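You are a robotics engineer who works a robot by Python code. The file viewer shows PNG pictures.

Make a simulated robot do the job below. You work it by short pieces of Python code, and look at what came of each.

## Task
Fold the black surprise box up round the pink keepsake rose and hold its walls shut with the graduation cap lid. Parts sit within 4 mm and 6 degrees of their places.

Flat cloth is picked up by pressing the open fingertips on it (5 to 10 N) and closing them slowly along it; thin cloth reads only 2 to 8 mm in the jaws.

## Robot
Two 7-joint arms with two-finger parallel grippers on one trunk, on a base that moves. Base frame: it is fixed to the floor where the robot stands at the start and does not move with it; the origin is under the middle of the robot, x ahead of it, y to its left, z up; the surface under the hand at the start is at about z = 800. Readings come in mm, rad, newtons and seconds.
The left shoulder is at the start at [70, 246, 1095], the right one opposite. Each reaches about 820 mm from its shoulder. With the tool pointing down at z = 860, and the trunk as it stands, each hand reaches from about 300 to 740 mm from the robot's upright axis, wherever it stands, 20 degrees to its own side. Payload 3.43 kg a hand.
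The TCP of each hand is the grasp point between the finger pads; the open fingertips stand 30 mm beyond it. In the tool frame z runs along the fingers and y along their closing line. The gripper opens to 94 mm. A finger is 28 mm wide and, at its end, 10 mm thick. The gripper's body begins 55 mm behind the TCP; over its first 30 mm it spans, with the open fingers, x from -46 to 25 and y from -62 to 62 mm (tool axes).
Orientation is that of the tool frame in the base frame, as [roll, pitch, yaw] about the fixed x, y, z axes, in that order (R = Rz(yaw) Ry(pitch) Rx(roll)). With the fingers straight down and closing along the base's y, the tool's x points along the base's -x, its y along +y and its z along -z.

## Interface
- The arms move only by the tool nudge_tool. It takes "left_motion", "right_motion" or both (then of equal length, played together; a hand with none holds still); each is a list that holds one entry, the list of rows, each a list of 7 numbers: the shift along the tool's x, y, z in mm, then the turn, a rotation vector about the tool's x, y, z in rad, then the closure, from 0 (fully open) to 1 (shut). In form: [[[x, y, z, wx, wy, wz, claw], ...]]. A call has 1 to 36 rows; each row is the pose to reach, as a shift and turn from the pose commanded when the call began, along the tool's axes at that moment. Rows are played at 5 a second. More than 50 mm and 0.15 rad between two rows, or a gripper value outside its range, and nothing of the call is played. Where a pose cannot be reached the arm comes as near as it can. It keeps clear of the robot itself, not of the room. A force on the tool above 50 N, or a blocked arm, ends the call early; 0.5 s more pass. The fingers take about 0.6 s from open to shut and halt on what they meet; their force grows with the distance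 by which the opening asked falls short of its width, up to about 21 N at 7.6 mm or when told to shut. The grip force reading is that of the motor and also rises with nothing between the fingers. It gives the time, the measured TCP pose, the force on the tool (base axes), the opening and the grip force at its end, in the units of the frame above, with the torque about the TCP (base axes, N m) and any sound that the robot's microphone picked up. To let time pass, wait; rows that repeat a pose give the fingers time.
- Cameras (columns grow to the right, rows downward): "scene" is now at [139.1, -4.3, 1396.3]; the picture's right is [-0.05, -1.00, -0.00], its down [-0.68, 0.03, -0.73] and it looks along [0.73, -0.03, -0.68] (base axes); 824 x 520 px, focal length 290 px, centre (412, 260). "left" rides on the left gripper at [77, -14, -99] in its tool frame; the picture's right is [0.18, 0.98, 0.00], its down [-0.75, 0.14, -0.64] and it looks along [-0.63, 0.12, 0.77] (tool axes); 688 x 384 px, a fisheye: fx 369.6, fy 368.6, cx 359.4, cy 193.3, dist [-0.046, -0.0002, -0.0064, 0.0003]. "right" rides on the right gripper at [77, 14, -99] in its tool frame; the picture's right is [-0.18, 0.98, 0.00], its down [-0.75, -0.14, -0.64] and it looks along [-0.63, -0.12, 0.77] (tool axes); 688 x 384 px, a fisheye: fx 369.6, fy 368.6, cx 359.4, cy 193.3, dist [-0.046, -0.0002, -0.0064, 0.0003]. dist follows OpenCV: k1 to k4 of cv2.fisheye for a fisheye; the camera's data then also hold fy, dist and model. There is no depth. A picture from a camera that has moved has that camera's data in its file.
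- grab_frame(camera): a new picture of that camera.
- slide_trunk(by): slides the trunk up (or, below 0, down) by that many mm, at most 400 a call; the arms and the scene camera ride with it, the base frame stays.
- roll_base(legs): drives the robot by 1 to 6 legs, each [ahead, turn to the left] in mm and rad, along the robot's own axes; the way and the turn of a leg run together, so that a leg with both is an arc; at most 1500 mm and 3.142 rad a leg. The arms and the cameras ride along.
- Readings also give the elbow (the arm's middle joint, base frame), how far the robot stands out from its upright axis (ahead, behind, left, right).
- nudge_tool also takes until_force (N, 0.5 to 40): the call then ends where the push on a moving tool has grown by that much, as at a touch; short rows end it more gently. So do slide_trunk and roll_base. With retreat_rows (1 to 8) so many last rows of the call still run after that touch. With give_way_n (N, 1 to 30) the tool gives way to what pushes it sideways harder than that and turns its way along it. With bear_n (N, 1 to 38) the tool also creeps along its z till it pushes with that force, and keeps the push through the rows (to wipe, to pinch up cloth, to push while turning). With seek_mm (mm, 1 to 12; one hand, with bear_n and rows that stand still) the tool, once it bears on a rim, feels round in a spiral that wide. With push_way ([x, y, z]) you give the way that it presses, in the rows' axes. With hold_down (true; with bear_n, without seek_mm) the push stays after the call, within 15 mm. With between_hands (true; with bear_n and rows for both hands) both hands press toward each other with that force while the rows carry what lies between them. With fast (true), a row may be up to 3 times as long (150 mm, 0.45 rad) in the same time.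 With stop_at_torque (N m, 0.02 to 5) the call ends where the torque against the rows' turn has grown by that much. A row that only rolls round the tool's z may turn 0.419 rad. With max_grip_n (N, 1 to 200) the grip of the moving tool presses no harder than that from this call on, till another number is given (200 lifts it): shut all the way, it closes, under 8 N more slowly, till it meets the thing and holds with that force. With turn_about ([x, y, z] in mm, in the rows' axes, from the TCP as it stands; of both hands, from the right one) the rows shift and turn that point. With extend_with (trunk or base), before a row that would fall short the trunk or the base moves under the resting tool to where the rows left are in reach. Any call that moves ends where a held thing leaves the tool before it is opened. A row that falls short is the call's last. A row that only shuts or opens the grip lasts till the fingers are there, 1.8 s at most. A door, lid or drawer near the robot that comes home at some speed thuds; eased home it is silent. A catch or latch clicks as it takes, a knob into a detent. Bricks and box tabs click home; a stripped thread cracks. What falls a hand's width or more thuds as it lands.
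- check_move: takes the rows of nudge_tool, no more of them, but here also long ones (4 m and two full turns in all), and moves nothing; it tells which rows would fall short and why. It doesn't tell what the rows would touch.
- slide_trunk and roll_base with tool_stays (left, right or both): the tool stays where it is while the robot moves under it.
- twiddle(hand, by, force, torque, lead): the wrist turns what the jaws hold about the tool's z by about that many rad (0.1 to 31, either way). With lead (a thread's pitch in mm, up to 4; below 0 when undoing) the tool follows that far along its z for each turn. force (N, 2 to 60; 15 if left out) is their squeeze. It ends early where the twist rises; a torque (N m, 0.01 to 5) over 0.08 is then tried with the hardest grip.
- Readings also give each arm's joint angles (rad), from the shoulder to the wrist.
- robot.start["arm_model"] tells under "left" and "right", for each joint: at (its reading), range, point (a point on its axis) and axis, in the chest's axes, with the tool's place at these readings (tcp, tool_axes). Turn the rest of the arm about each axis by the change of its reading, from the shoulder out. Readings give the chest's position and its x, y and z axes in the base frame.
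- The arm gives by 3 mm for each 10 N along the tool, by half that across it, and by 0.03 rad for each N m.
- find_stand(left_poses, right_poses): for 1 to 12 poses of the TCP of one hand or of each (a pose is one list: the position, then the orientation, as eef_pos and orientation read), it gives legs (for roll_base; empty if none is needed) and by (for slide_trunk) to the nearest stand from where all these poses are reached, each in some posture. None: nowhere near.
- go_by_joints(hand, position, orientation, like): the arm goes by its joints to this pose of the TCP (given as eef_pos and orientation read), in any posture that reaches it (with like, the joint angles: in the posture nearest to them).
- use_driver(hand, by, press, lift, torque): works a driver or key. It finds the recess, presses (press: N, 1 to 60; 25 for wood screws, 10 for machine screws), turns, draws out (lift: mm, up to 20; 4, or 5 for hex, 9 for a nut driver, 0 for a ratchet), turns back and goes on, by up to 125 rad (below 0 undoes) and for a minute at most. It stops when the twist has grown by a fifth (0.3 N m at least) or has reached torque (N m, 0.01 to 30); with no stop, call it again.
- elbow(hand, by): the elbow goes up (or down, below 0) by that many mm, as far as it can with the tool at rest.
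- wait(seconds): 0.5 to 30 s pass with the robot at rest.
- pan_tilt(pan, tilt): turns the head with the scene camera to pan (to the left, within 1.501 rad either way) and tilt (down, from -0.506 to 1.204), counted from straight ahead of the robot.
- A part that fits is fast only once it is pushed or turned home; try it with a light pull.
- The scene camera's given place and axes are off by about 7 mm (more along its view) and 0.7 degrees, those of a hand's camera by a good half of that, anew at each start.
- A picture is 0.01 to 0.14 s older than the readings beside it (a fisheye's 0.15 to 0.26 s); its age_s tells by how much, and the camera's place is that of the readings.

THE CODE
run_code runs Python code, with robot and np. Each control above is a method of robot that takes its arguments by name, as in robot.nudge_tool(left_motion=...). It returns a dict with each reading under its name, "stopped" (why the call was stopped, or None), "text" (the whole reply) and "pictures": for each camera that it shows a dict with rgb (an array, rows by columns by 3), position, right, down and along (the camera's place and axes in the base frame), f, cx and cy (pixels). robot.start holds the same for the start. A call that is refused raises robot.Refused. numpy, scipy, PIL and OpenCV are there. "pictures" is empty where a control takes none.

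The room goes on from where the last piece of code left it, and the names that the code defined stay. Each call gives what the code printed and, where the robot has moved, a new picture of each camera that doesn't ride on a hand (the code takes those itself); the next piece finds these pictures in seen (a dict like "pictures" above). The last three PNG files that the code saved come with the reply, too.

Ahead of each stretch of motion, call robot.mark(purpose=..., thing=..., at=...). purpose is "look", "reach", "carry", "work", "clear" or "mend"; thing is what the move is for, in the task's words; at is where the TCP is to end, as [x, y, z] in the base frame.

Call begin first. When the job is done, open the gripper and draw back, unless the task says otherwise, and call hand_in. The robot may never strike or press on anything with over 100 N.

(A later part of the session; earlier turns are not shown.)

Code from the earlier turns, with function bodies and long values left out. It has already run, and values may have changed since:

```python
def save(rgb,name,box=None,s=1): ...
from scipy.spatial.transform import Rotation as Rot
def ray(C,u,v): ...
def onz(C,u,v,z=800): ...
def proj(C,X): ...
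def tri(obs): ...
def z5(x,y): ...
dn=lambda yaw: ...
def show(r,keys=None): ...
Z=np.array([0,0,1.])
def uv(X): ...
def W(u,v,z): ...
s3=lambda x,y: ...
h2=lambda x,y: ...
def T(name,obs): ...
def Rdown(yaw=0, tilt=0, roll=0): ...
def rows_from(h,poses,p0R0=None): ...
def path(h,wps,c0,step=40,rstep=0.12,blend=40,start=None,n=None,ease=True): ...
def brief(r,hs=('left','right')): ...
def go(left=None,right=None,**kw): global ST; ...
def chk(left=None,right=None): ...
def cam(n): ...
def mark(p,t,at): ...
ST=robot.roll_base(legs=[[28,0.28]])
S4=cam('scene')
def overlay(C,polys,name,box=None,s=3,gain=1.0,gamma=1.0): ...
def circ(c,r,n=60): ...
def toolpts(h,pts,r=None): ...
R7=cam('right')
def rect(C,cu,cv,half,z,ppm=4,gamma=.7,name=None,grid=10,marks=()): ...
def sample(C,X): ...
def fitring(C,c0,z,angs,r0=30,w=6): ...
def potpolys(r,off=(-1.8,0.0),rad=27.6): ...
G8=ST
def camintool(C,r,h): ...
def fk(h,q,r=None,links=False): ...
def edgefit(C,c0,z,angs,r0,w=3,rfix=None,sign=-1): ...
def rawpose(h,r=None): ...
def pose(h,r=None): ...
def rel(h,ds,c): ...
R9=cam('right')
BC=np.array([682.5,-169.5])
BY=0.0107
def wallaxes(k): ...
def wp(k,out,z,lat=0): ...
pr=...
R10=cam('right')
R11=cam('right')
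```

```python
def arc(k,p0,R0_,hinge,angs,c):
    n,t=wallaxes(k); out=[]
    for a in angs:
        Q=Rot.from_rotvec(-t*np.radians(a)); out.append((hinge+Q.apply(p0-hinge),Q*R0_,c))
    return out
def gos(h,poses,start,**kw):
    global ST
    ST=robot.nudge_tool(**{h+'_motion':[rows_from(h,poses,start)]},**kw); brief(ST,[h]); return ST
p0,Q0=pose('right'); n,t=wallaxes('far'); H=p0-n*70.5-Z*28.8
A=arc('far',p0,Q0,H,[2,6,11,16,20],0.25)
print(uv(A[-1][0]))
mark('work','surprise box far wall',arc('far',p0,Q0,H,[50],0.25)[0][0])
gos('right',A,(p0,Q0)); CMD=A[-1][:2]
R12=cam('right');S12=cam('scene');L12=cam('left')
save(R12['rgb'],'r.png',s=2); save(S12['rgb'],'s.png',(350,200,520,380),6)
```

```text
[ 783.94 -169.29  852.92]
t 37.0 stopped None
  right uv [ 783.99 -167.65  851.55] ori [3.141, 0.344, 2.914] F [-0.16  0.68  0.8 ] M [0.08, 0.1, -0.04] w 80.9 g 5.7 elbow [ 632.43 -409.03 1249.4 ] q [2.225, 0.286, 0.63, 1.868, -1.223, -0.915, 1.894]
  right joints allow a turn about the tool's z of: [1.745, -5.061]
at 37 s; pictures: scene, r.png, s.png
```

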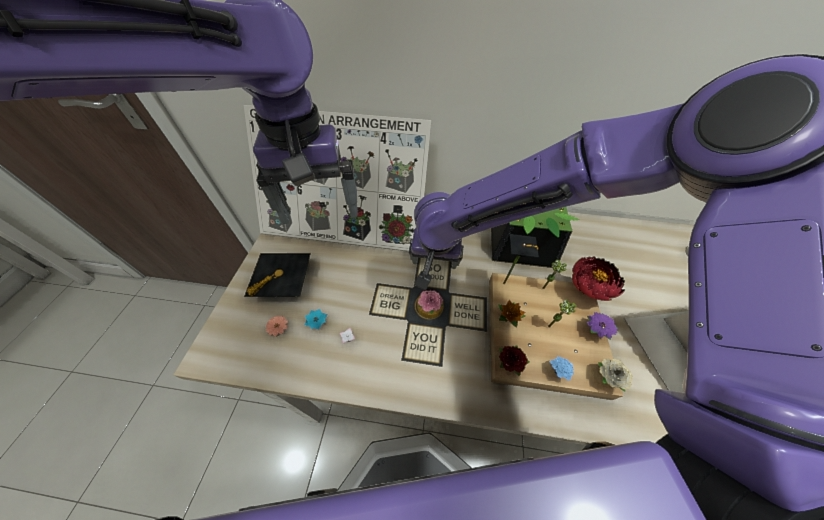

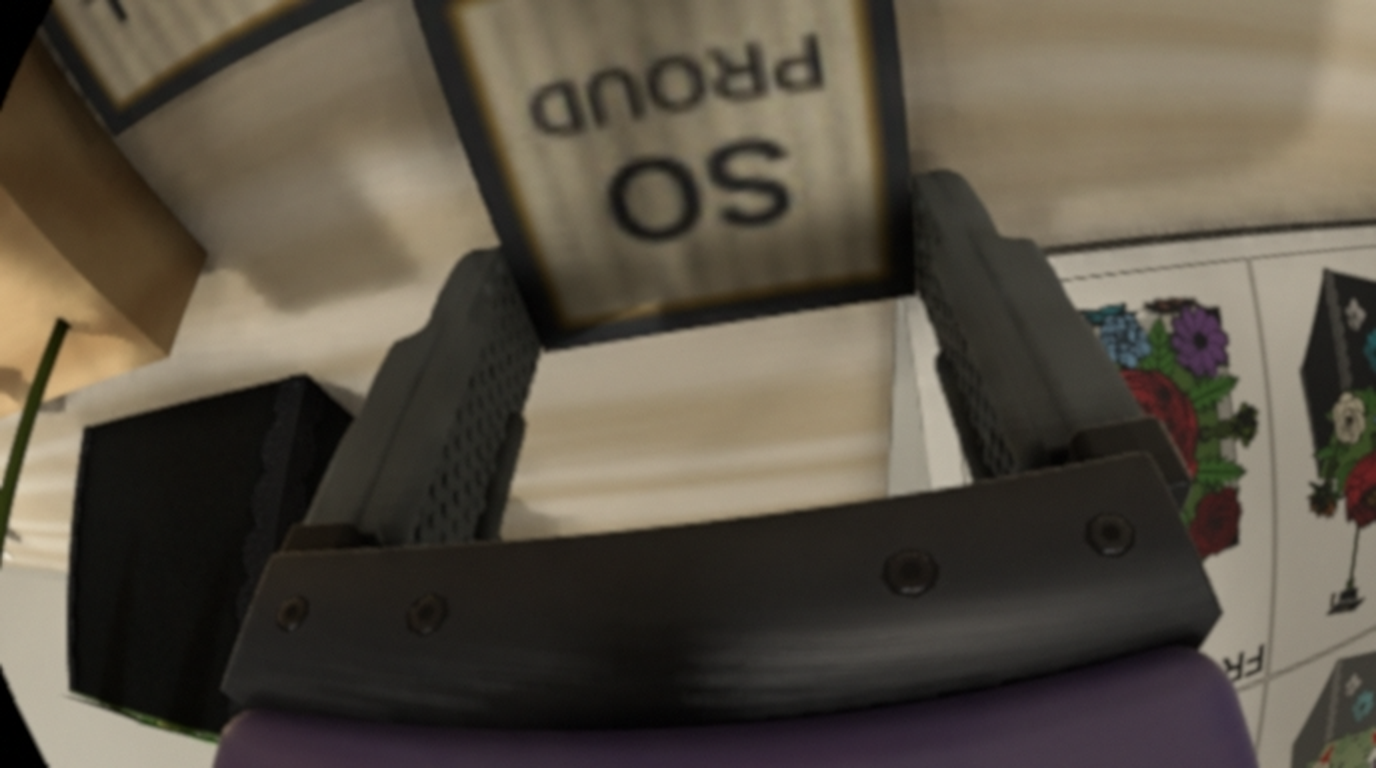

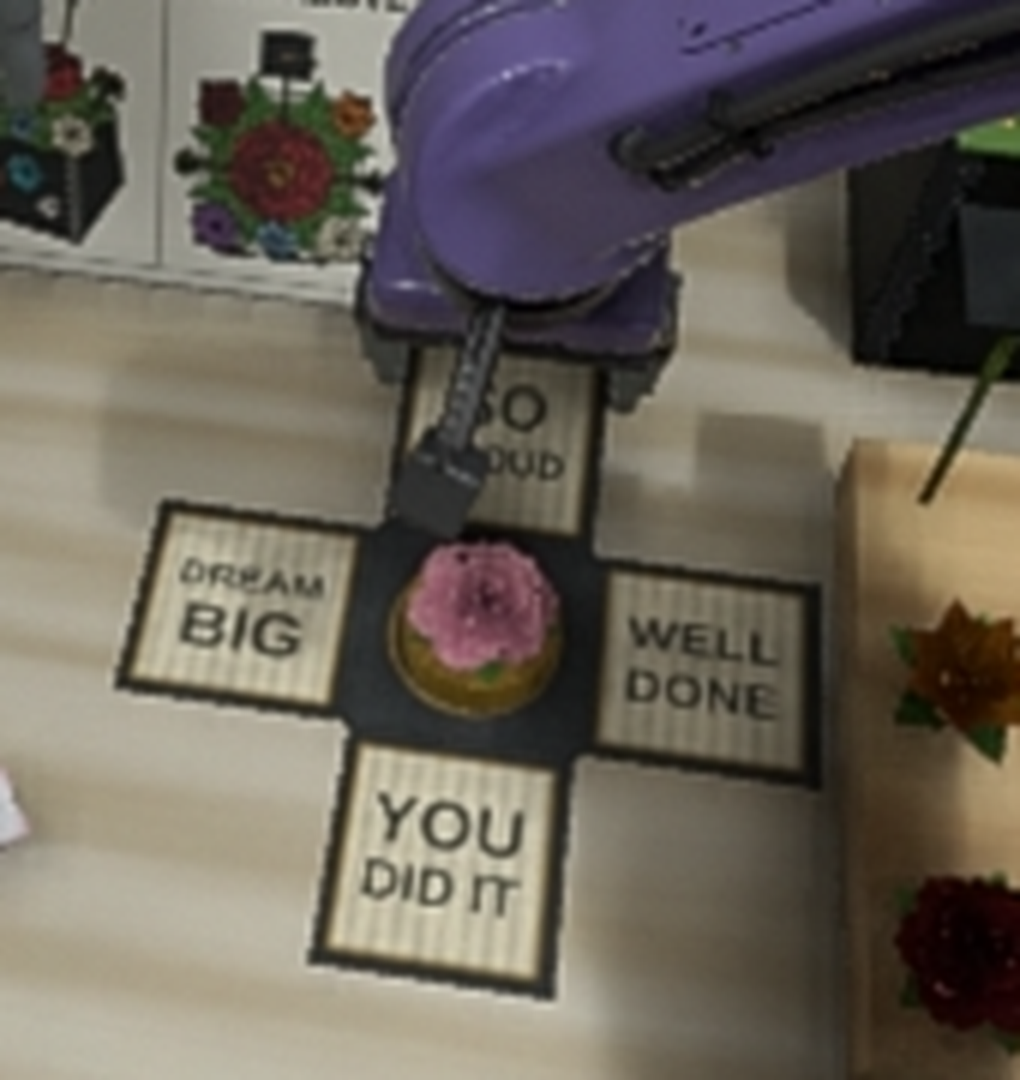

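```python
A=arc('far',p0,Q0,H,[23,29,36,43,49,53,55],0.25)
chk(right=A)
gos('right',A,CMD); CMD=A[-1][:2]
R13=cam('right');S13=cam('scene');G13=ST
save(S13['rgb'],'s.png',(350,200,520,380),6)
save(R13['rgb'],'r.png',s=2)
```

```text
every row is in reach
t 38.8 stopped None
  right uv [ 746.57 -168.46  875.5 ] ori [3.134, 0.953, 2.912] F [0.03 0.31 0.4 ] M [0.01, 0.05, -0.03] w 80.9 g 6.3 elbow [ 592.05 -328.06 1283.1 ] q [2.356, -0.026, 0.572, 2.204, -1.847, -1.272, 3.005]
  right joints allow a turn about the tool's z of: [0.0, -1.745]
at 39 s; pictures: scene, s.png, r.png
```

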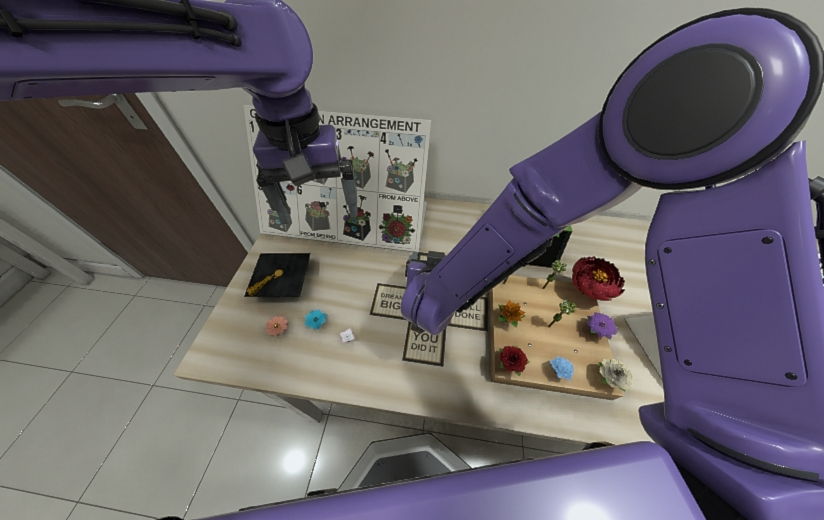

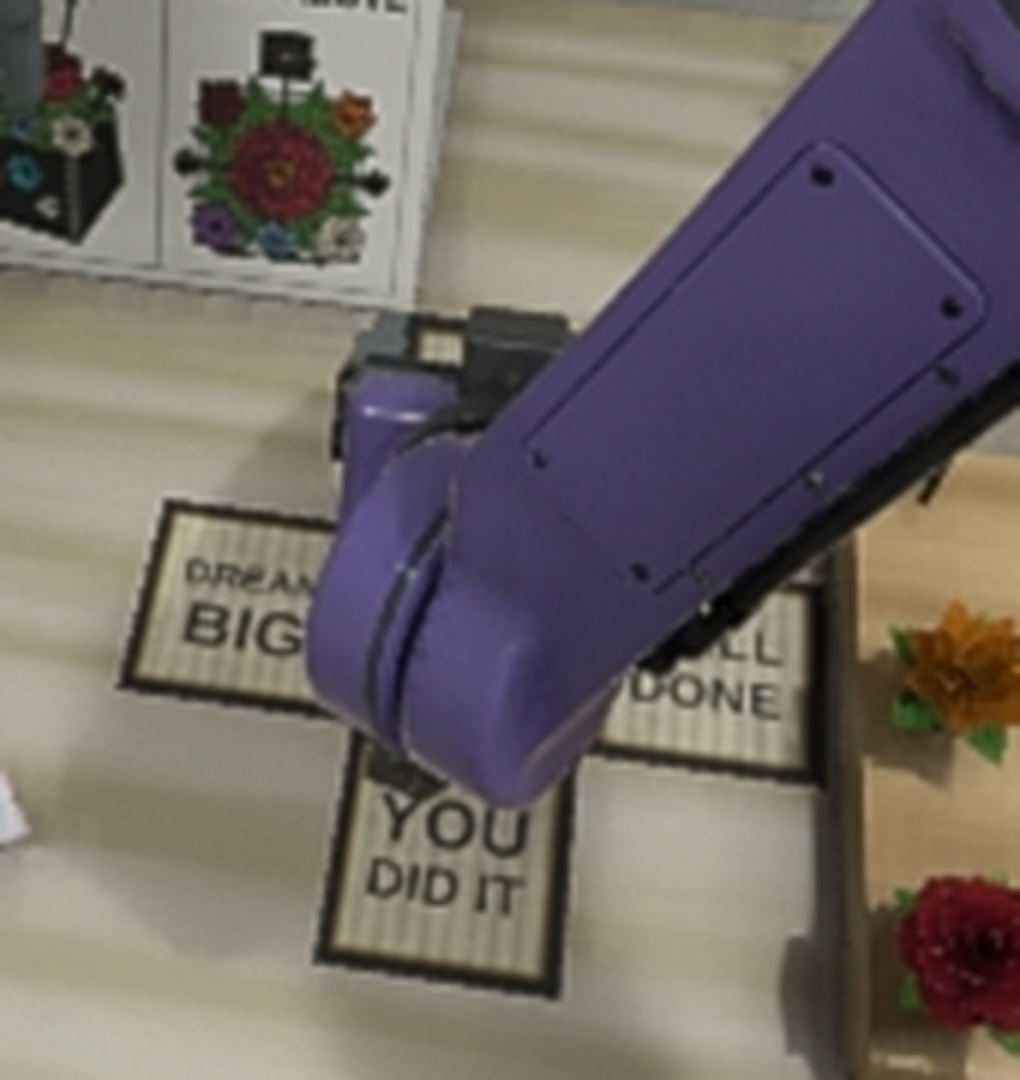

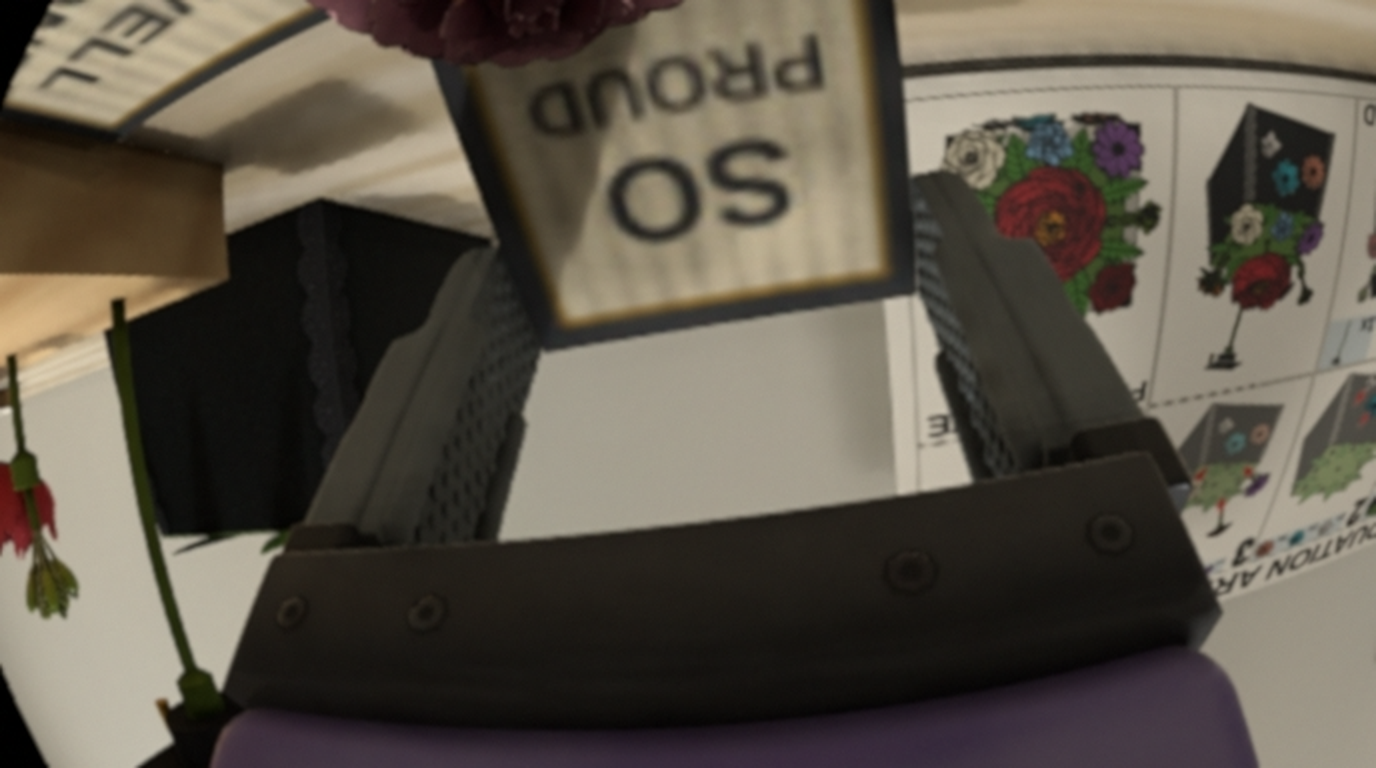

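```python
gos('right',[(CMD[0],CMD[1],0.05),(CMD[0],CMD[1],0.0)],CMD)
R14=cam('right');G14=ST
save(R14['rgb'],'r.png',s=2)
```

```text
t 39.7 stopped None
  right uv [ 746.05 -169.07  875.01] ori [3.136, 0.953, 2.913] F [-0.05 -0.22 -0.2 ] M [0.01, 0.02, 0.01] w 93.6 g 0.0 elbow [ 592.05 -328.06 1283.1 ] q [2.354, -0.026, 0.572, 2.206, -1.847, -1.274, 3.007]
  right joints allow a turn about the tool's z of: [0.0, -1.745]
at 40 s; pictures: scene, r.png
```

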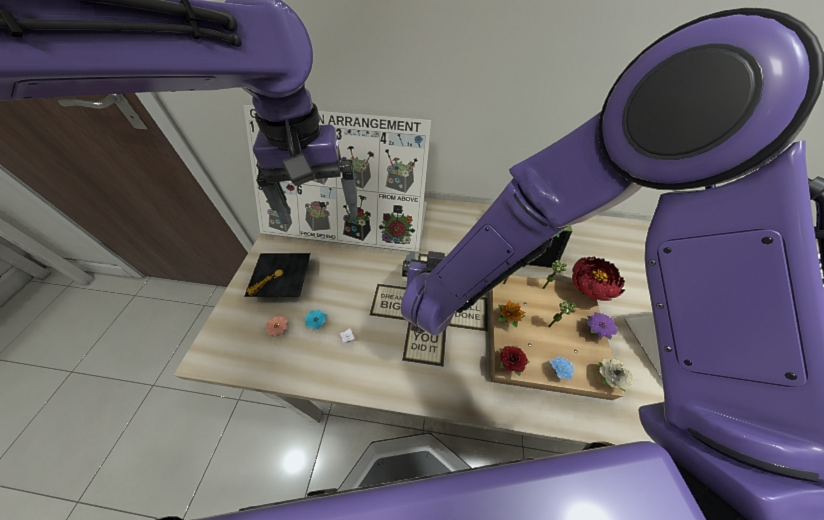

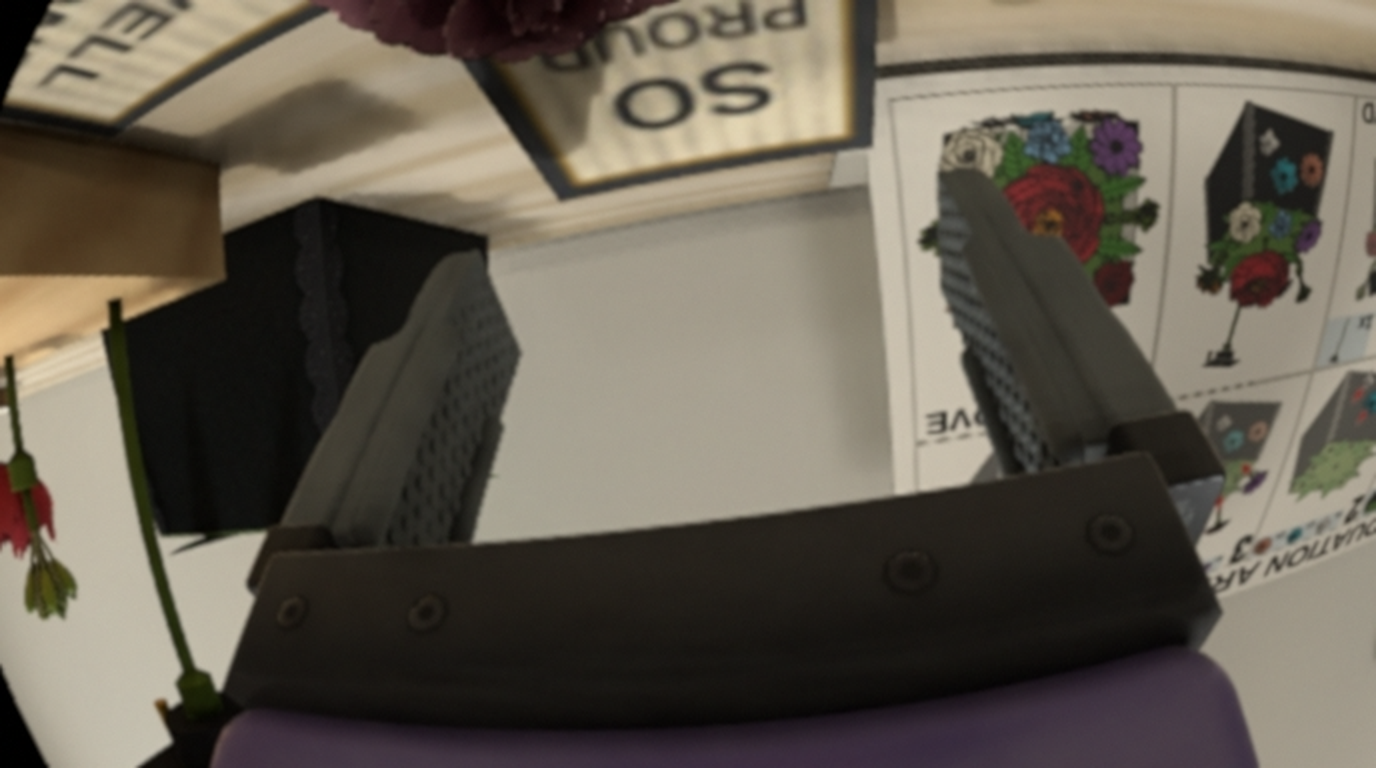

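```python
R15=cam('right')
def wallpoly(k,ang,bc=None,L=84,hw=40):
    n,t=wallaxes(k); bc=BC if bc is None else bc
    h=W(*bc,801.5)+n*41.5; d=n*np.cos(np.radians(ang))+Z*np.sin(np.radians(ang))
    c=[h+t*hw,h+t*hw+d*L,h-t*hw+d*L,h-t*hw]
    return [a+(b-a)*s for a,b in zip(c,c[1:]+c[:1]) for s in np.linspace(0,1,8)]
BC=np.array([686.,-169.5])
overlay(R15,[(wallpoly('far',a),col) for a,col in((0,'red'),(15,'yellow'),(30,'cyan'),(55,'green'))],'a.png',(0,0,688,250),2,gamma=.8)
overlay(R13,[(wallpoly('far',a),col) for a,col in((55,'green'),)],'b.png',(0,0,688,250),2,gamma=.8)
```

```text
at 40 s; pictures: a.png, b.png
```

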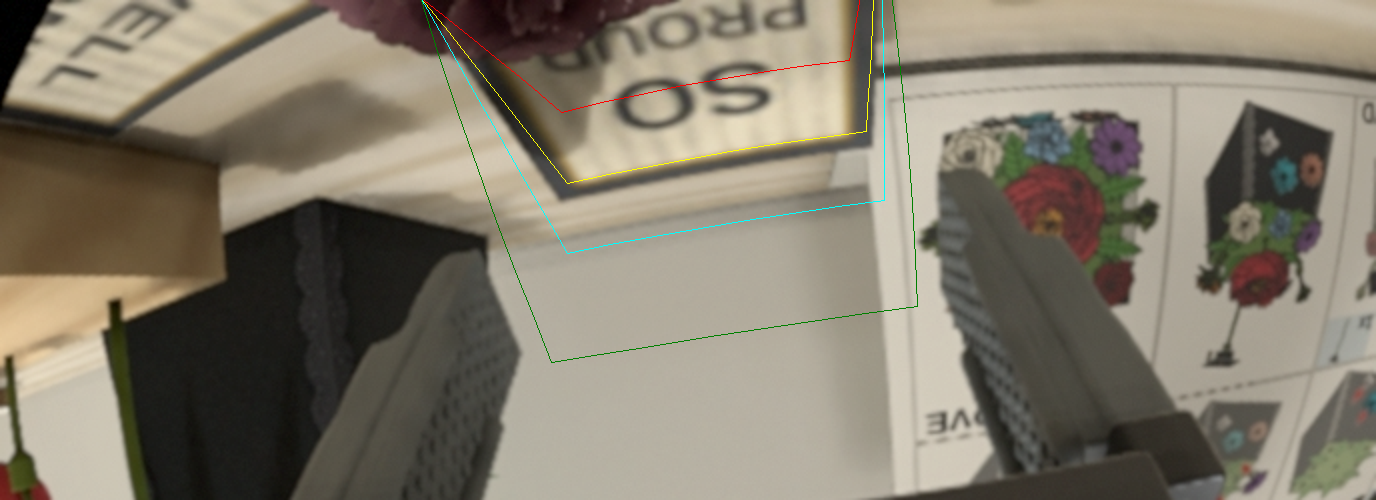

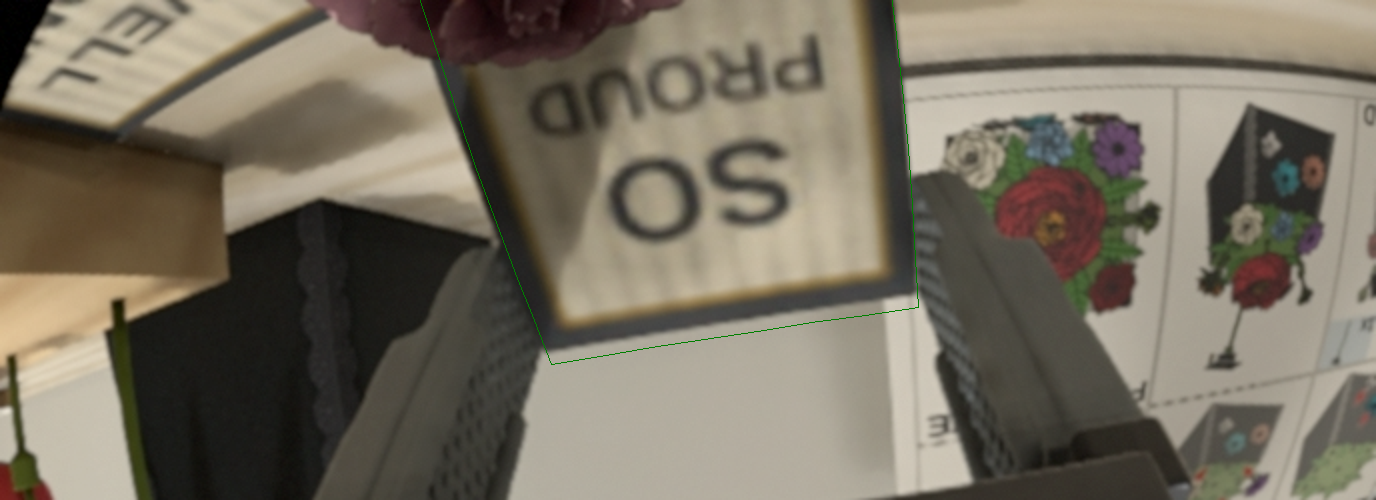

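```python
def pushpt(k,a,below=None,gap=0,L=84):
    # TCP for a vertical tool whose finger side bears on the wall's outside at wall angle a (deg)
    r_=np.radians(a)
    if a<=90:
        b=np.interp(a,[20,90],[16,11]) if below is None else below
        return wp(k,L*np.cos(r_)+14.7+gap,801+L*np.sin(r_)-b+30)
    rr=L-11
    return wp(k,rr*np.cos(r_)+14.7+gap,801+rr*np.sin(r_)+30)
Rf=Rdown(BY); CP=0.68
mark('reach','surprise box far wall',pushpt('far',20,gap=5))
pr=path('right',[(W(795,-168.5,892),Rdown(BY,0.35),0.3),(wp('far',99,880),Rf,CP),(pushpt('far',20,gap=6),Rf,CP)],0,step=25,rstep=0.12,blend=18,start=CMD)
for p,Q,c_ in pr: print(uv(p+Q.apply([0,0,30])),round(c_,2),end=' | ')
gos('right',pr,CMD); CMD=pr[-1][:2]
R16=cam('right');G16=ST
overlay(R16,[(wallpoly('far',a),col) for a,col in((15,'yellow'),(20,'red'),(25,'cyan'))],'a.png',(0,0,688,300),2,gamma=.8)
```

```text
[ 771.83 -169.38  858.84] 0.02 | [ 777.5  -169.21  859.15] 0.07 | [ 784.35 -169.01  859.75] 0.12 | [ 790.96 -168.82  860.64] 0.18 | [ 797.37 -168.63  861.83] 0.23 | [ 803.6  -168.44  863.28] 0.28 | [ 810.22 -168.3   860.33] 0.39 | [ 816.95 -168.17  855.82] 0.51 | [ 823.63 -168.05  851.67] 0.63 | [ 826.72 -167.99  836.84] 0.68 | [ 827.   -167.99  820.66] 0.68 | [ 827.13 -167.99  813.73] 0.68 | t 42.8 stopped None
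  right uv [ 828.22 -167.45  843.06] ori [-3.139, 0.0, 2.92] F [-0.61 -0.45  0.  ] M [-0.01, -0.05, -0.01] w 49.1 g 0.0 elbow [ 663.19 -413.03 1189.1 ] q [1.983, 0.346, 0.771, 1.429, -0.679, -1.229, 1.389]
  right joints allow a turn about the tool's z of: [2.443, -4.712]
at 44 s; pictures: scene, a.png
```

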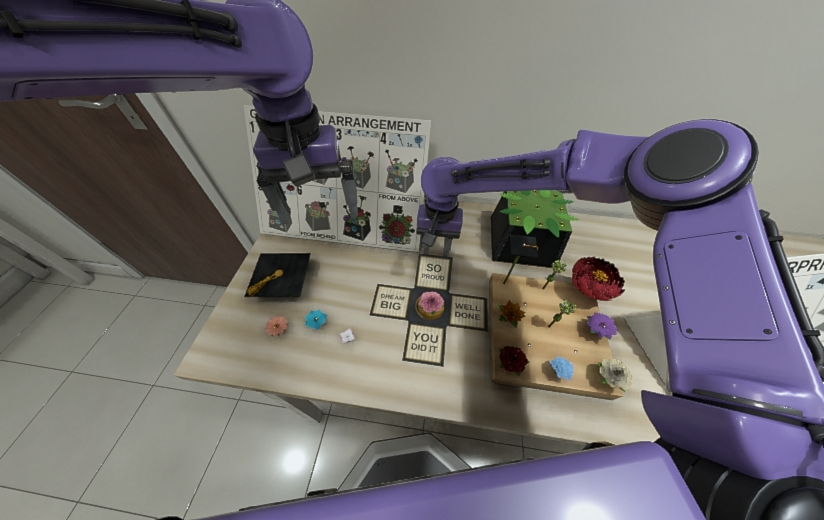

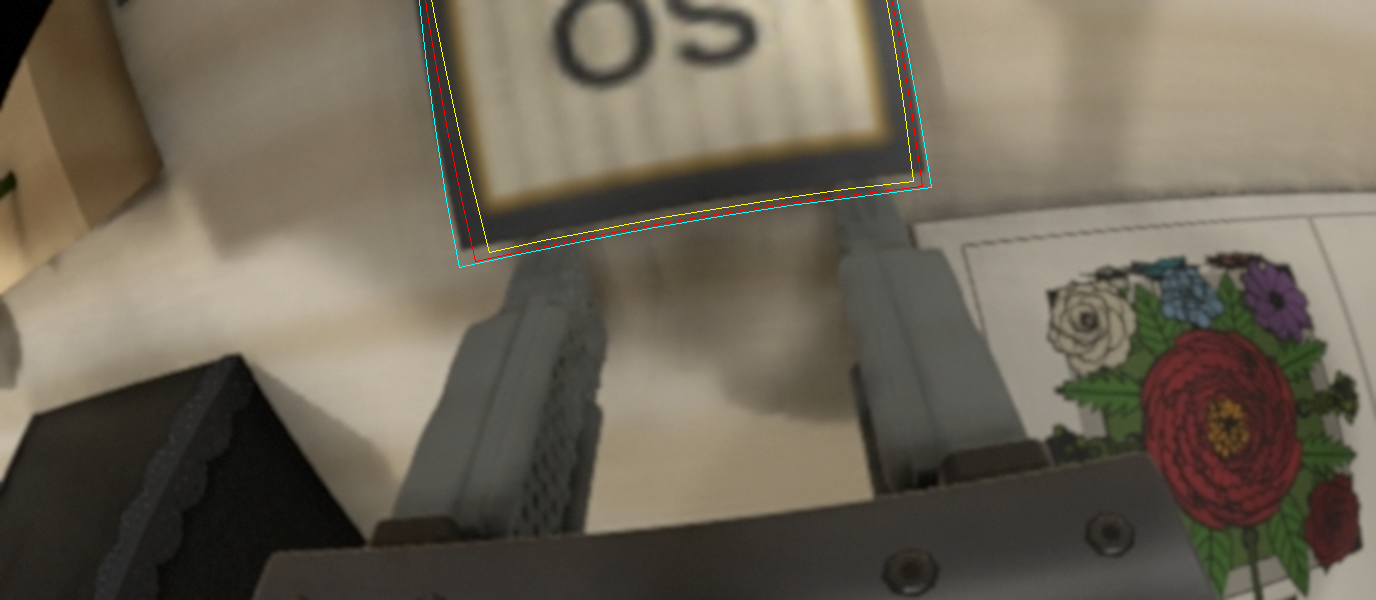

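```python
CP=0.5
mark('work','surprise box far wall',pushpt('far',114))
A=[(pushpt('far',20,gap=0),Rf,CP)]+[(pushpt('far',a,gap=-2),Rf,CP) for a in (24,31,39,48,57,66,72,75)]
gos('right',A,CMD); CMD=A[-1][:2]
R17=cam('right');S17=cam('scene');G17=ST
overlay(R17,[(wallpoly('far',a),col) for a,col in((75,'red'),)],'a.png',(0,0,688,300),2,gamma=.8)
overlay(S17,[(wallpoly(k,0),'red') for k in ('near','left','right')],'s.png',(350,200,520,380),6)
```

```text
t 46.0 stopped None
  right uv [ 764.27 -168.56  901.15] ori [-3.139, 0.001, 2.92] F [-0.46 -0.21 -0.2 ] M [-0.02, 0.04, 0.0] w 46.8 g 0.0 elbow [ 639.03 -441.58 1239.6 ] q [2.199, 0.417, 0.782, 1.731, -0.663, -1.251, 1.559]
  right joints allow a turn about the tool's z of: [2.269, -5.411]
at 46 s; pictures: scene, a.png, s.png
```

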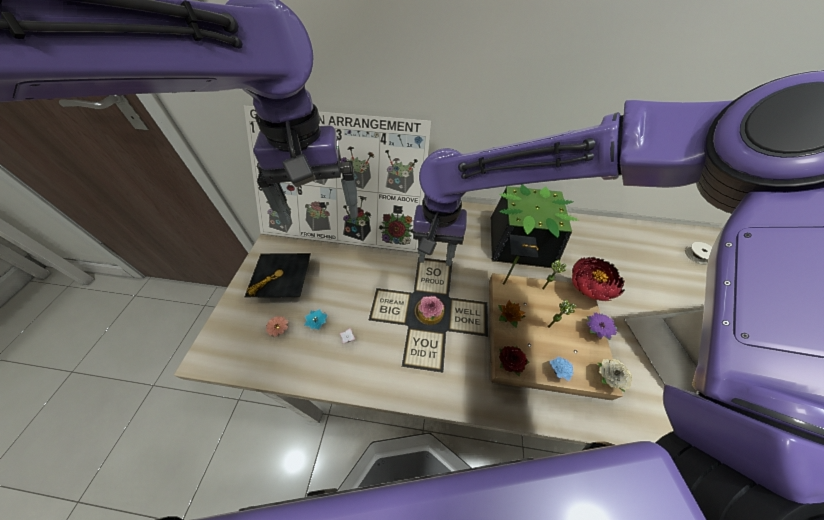

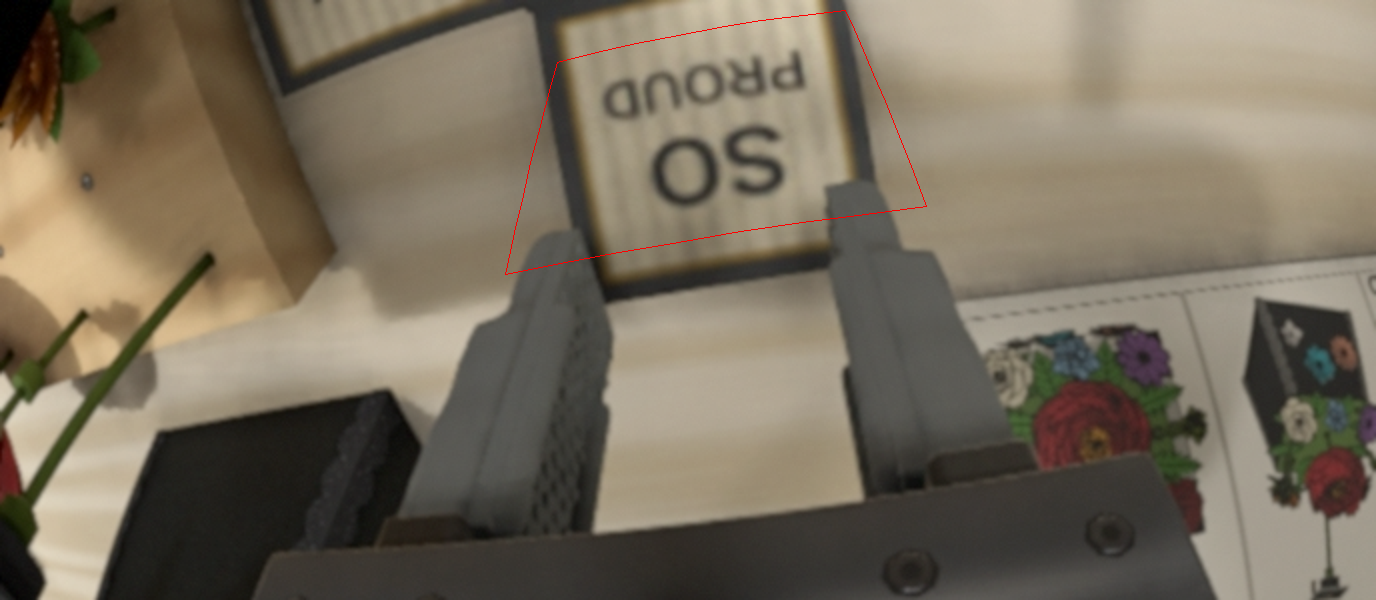

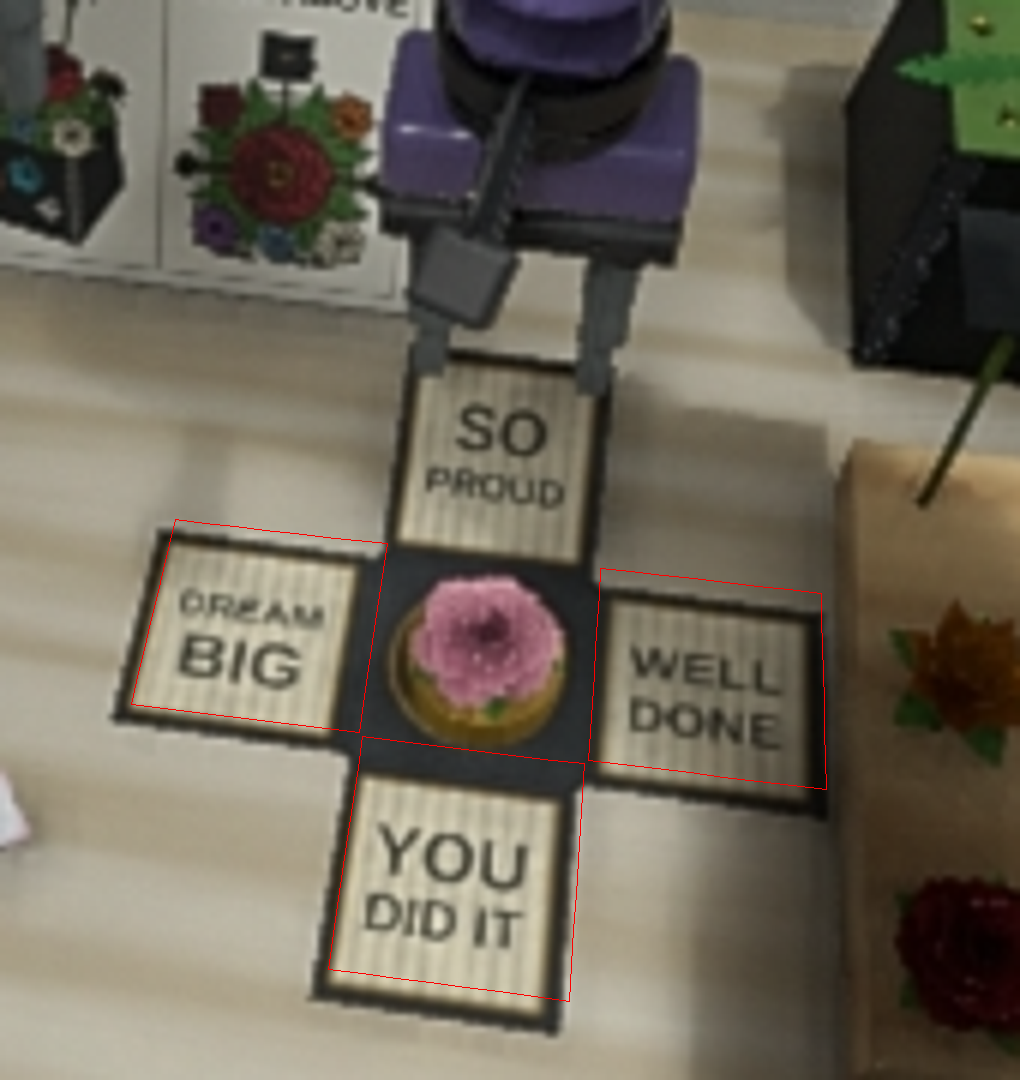

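```python
# hand-camera pose from the fused tool pose
def fused(C,r,h):
    p,Rq=pose(h,r); s=1 if h=='right' else -1
    nom=np.array([77,14*s,-99.]); pc=np.array(C['position'])-Rq.apply(nom)
    pt=0.65*p+0.35*pc
    D=dict(C); D['position']=pt+Rq.apply(nom+CAMOFF[h]); return D
CAMOFF={'right':np.zeros(3),'left':np.zeros(3)}
def corner3(k,ang,side,bc,by,L=84,hw=40,r0=41.5):
    a=by+{'far':0,'left':np.pi/2,'near':np.pi,'right':-np.pi/2}[k]
    n=W(np.cos(a),np.sin(a),0); t=np.cross(Z,n)
    return W(*bc,801.5)+n*r0+t*hw*side+(n*np.cos(np.radians(ang))+Z*np.sin(np.radians(ang)))*L
F17=fused(R17,G17,'right')
rect(F17,740,-190,120,801.5,4,name='a.png',grid=20)
rect(S17,670,-170,140,801.5,4,name='b.png',grid=20)
rect(S4,670,-170,140,801.5,4,name='c.png',grid=20)
```

```text
at 46 s; pictures: a.png, b.png, c.png
```

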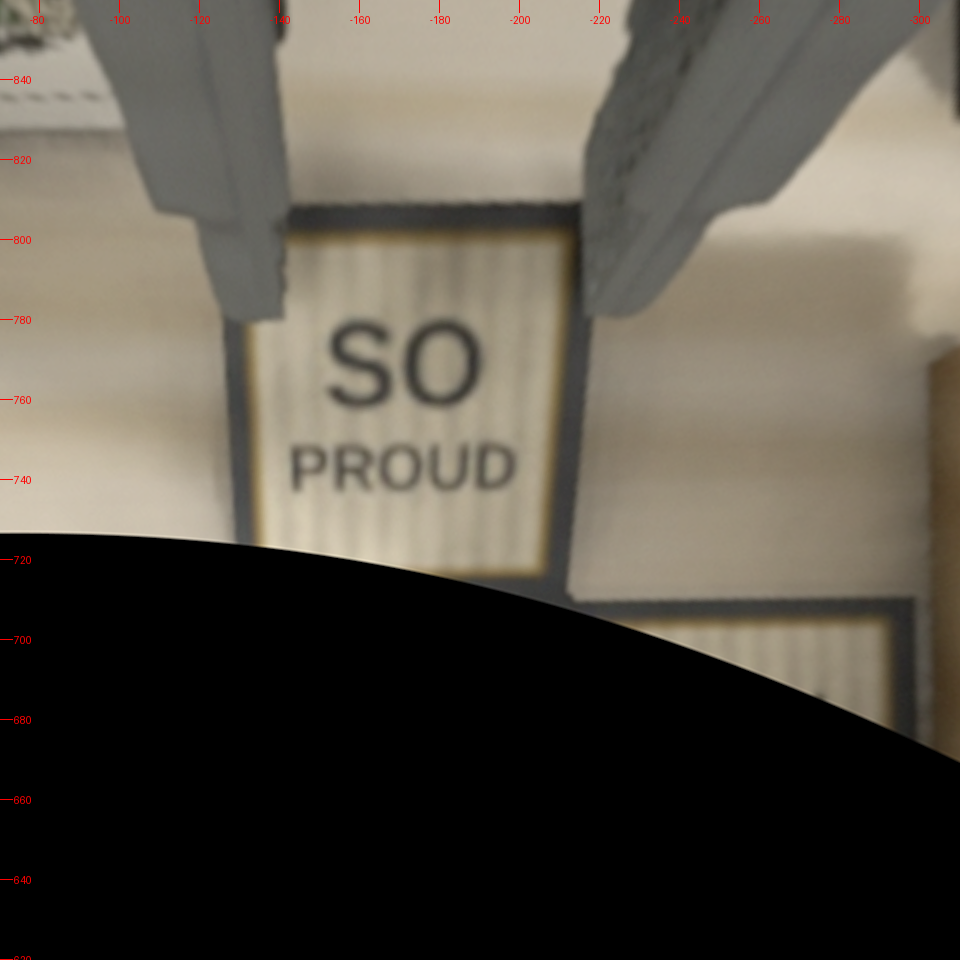

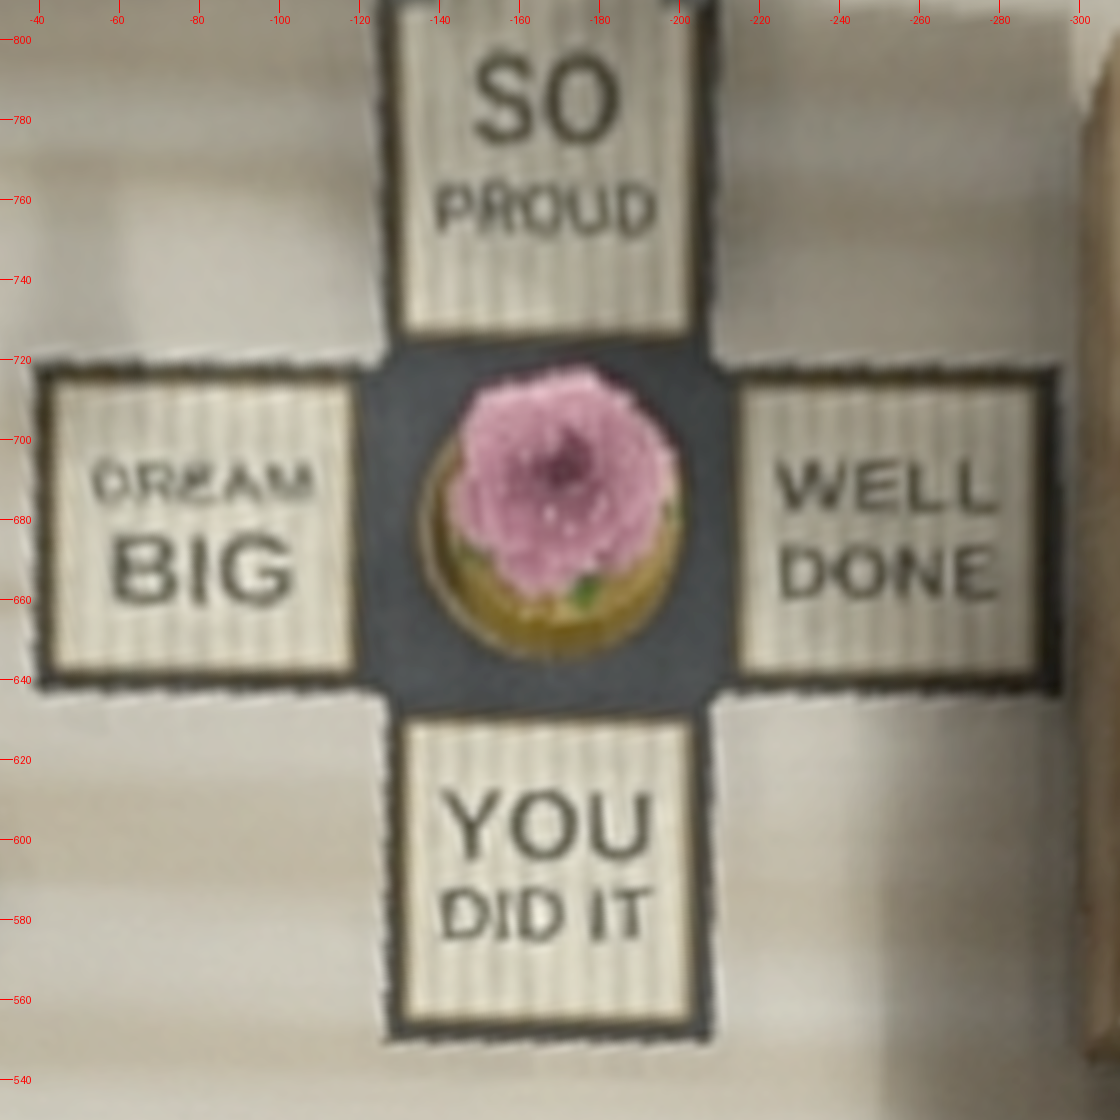

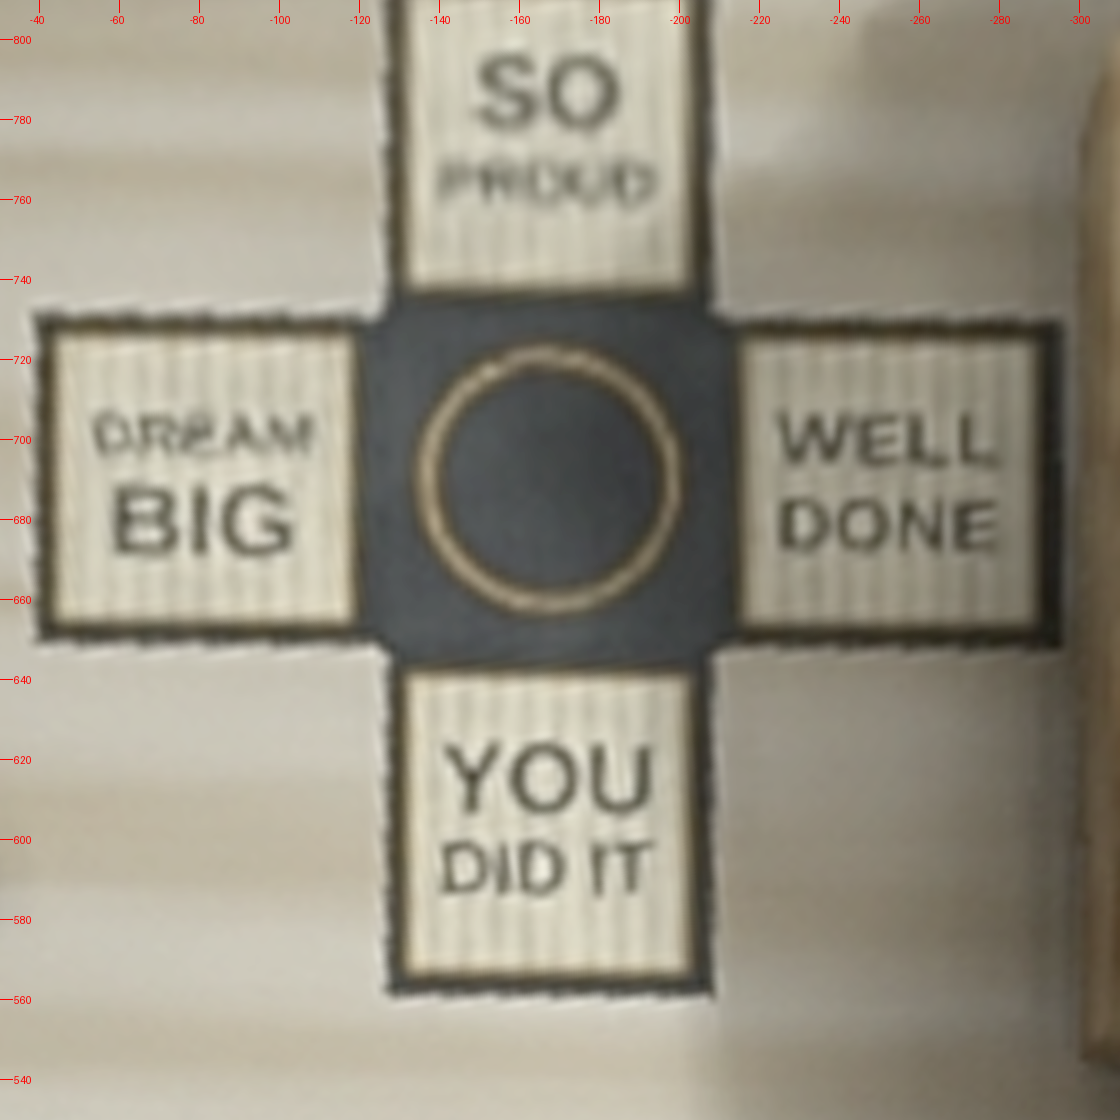

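```python
print('orange',uv(tri([(R7,*h2(165,322)),(S17,514,311.5)])[0]),'white',uv(onz(S17,347,336,805)),'blue',uv(onz(S17,316,319,810)),'dahlia',uv(tri([(R7,*h2(70,65)),(S17,514,358)])[0]))
BC=np.array([671.5,-170.5]); BY=0.005; Rf=Rdown(BY)
mark('reach','surprise box near wall',wp('near',70,830))
pr=path('right',[(W(600,-170.8,895),Rf,0.0),(wp('near',70,875),Rf,0),(wp('near',70,841),Rf,0)],0.5,step=36,blend=40)
chk(right=pr)
go(right=pr,max_grip_n=8); CMD=pr[-1][:2]
R18=cam('right');G18=ST
F=fused(R18,G18,'right')
def fingers(h,r,w=47,col='yellow'):
    p,Rq=pose(h,r); out=[]
    for sg in(1,-1): out.append(([uv(p+Rq.apply(x)) for x in [(14,sg*w,30),(14,sg*(w+10),30),(-14,sg*(w+10),30),(-14,sg*w,30),(14,sg*w,30)]],col))
    return out
rect(F,590,-170,70,801.5,6,name='a.png',marks=fingers('right',G18)+[([uv(x) for x in wallpoly('near',0)],'red')])
```

```text
orange [ 657.64 -331.28  873.98] white [593.25  -4.65 805.  ] blue [619.08  70.44 810.  ] dahlia [ 570.15 -326.66  869.67]
every row is in reach
t 48.3 stopped None
  right uv [ 557.2  -170.98  837.44] ori [-3.138, -0.003, 2.919] F [ 0.43 -0.51  0.8 ] M [-0.01, -0.03, 0.0] w 93.9 g 0.1 elbow [ 607.78 -387.85 1279.6 ] q [2.346, 0.195, 0.768, 2.323, -1.011, -0.798, 2.119]
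  right joints allow a turn about the tool's z of: [1.92, -5.585]
at 48 s; pictures: scene, a.png
```

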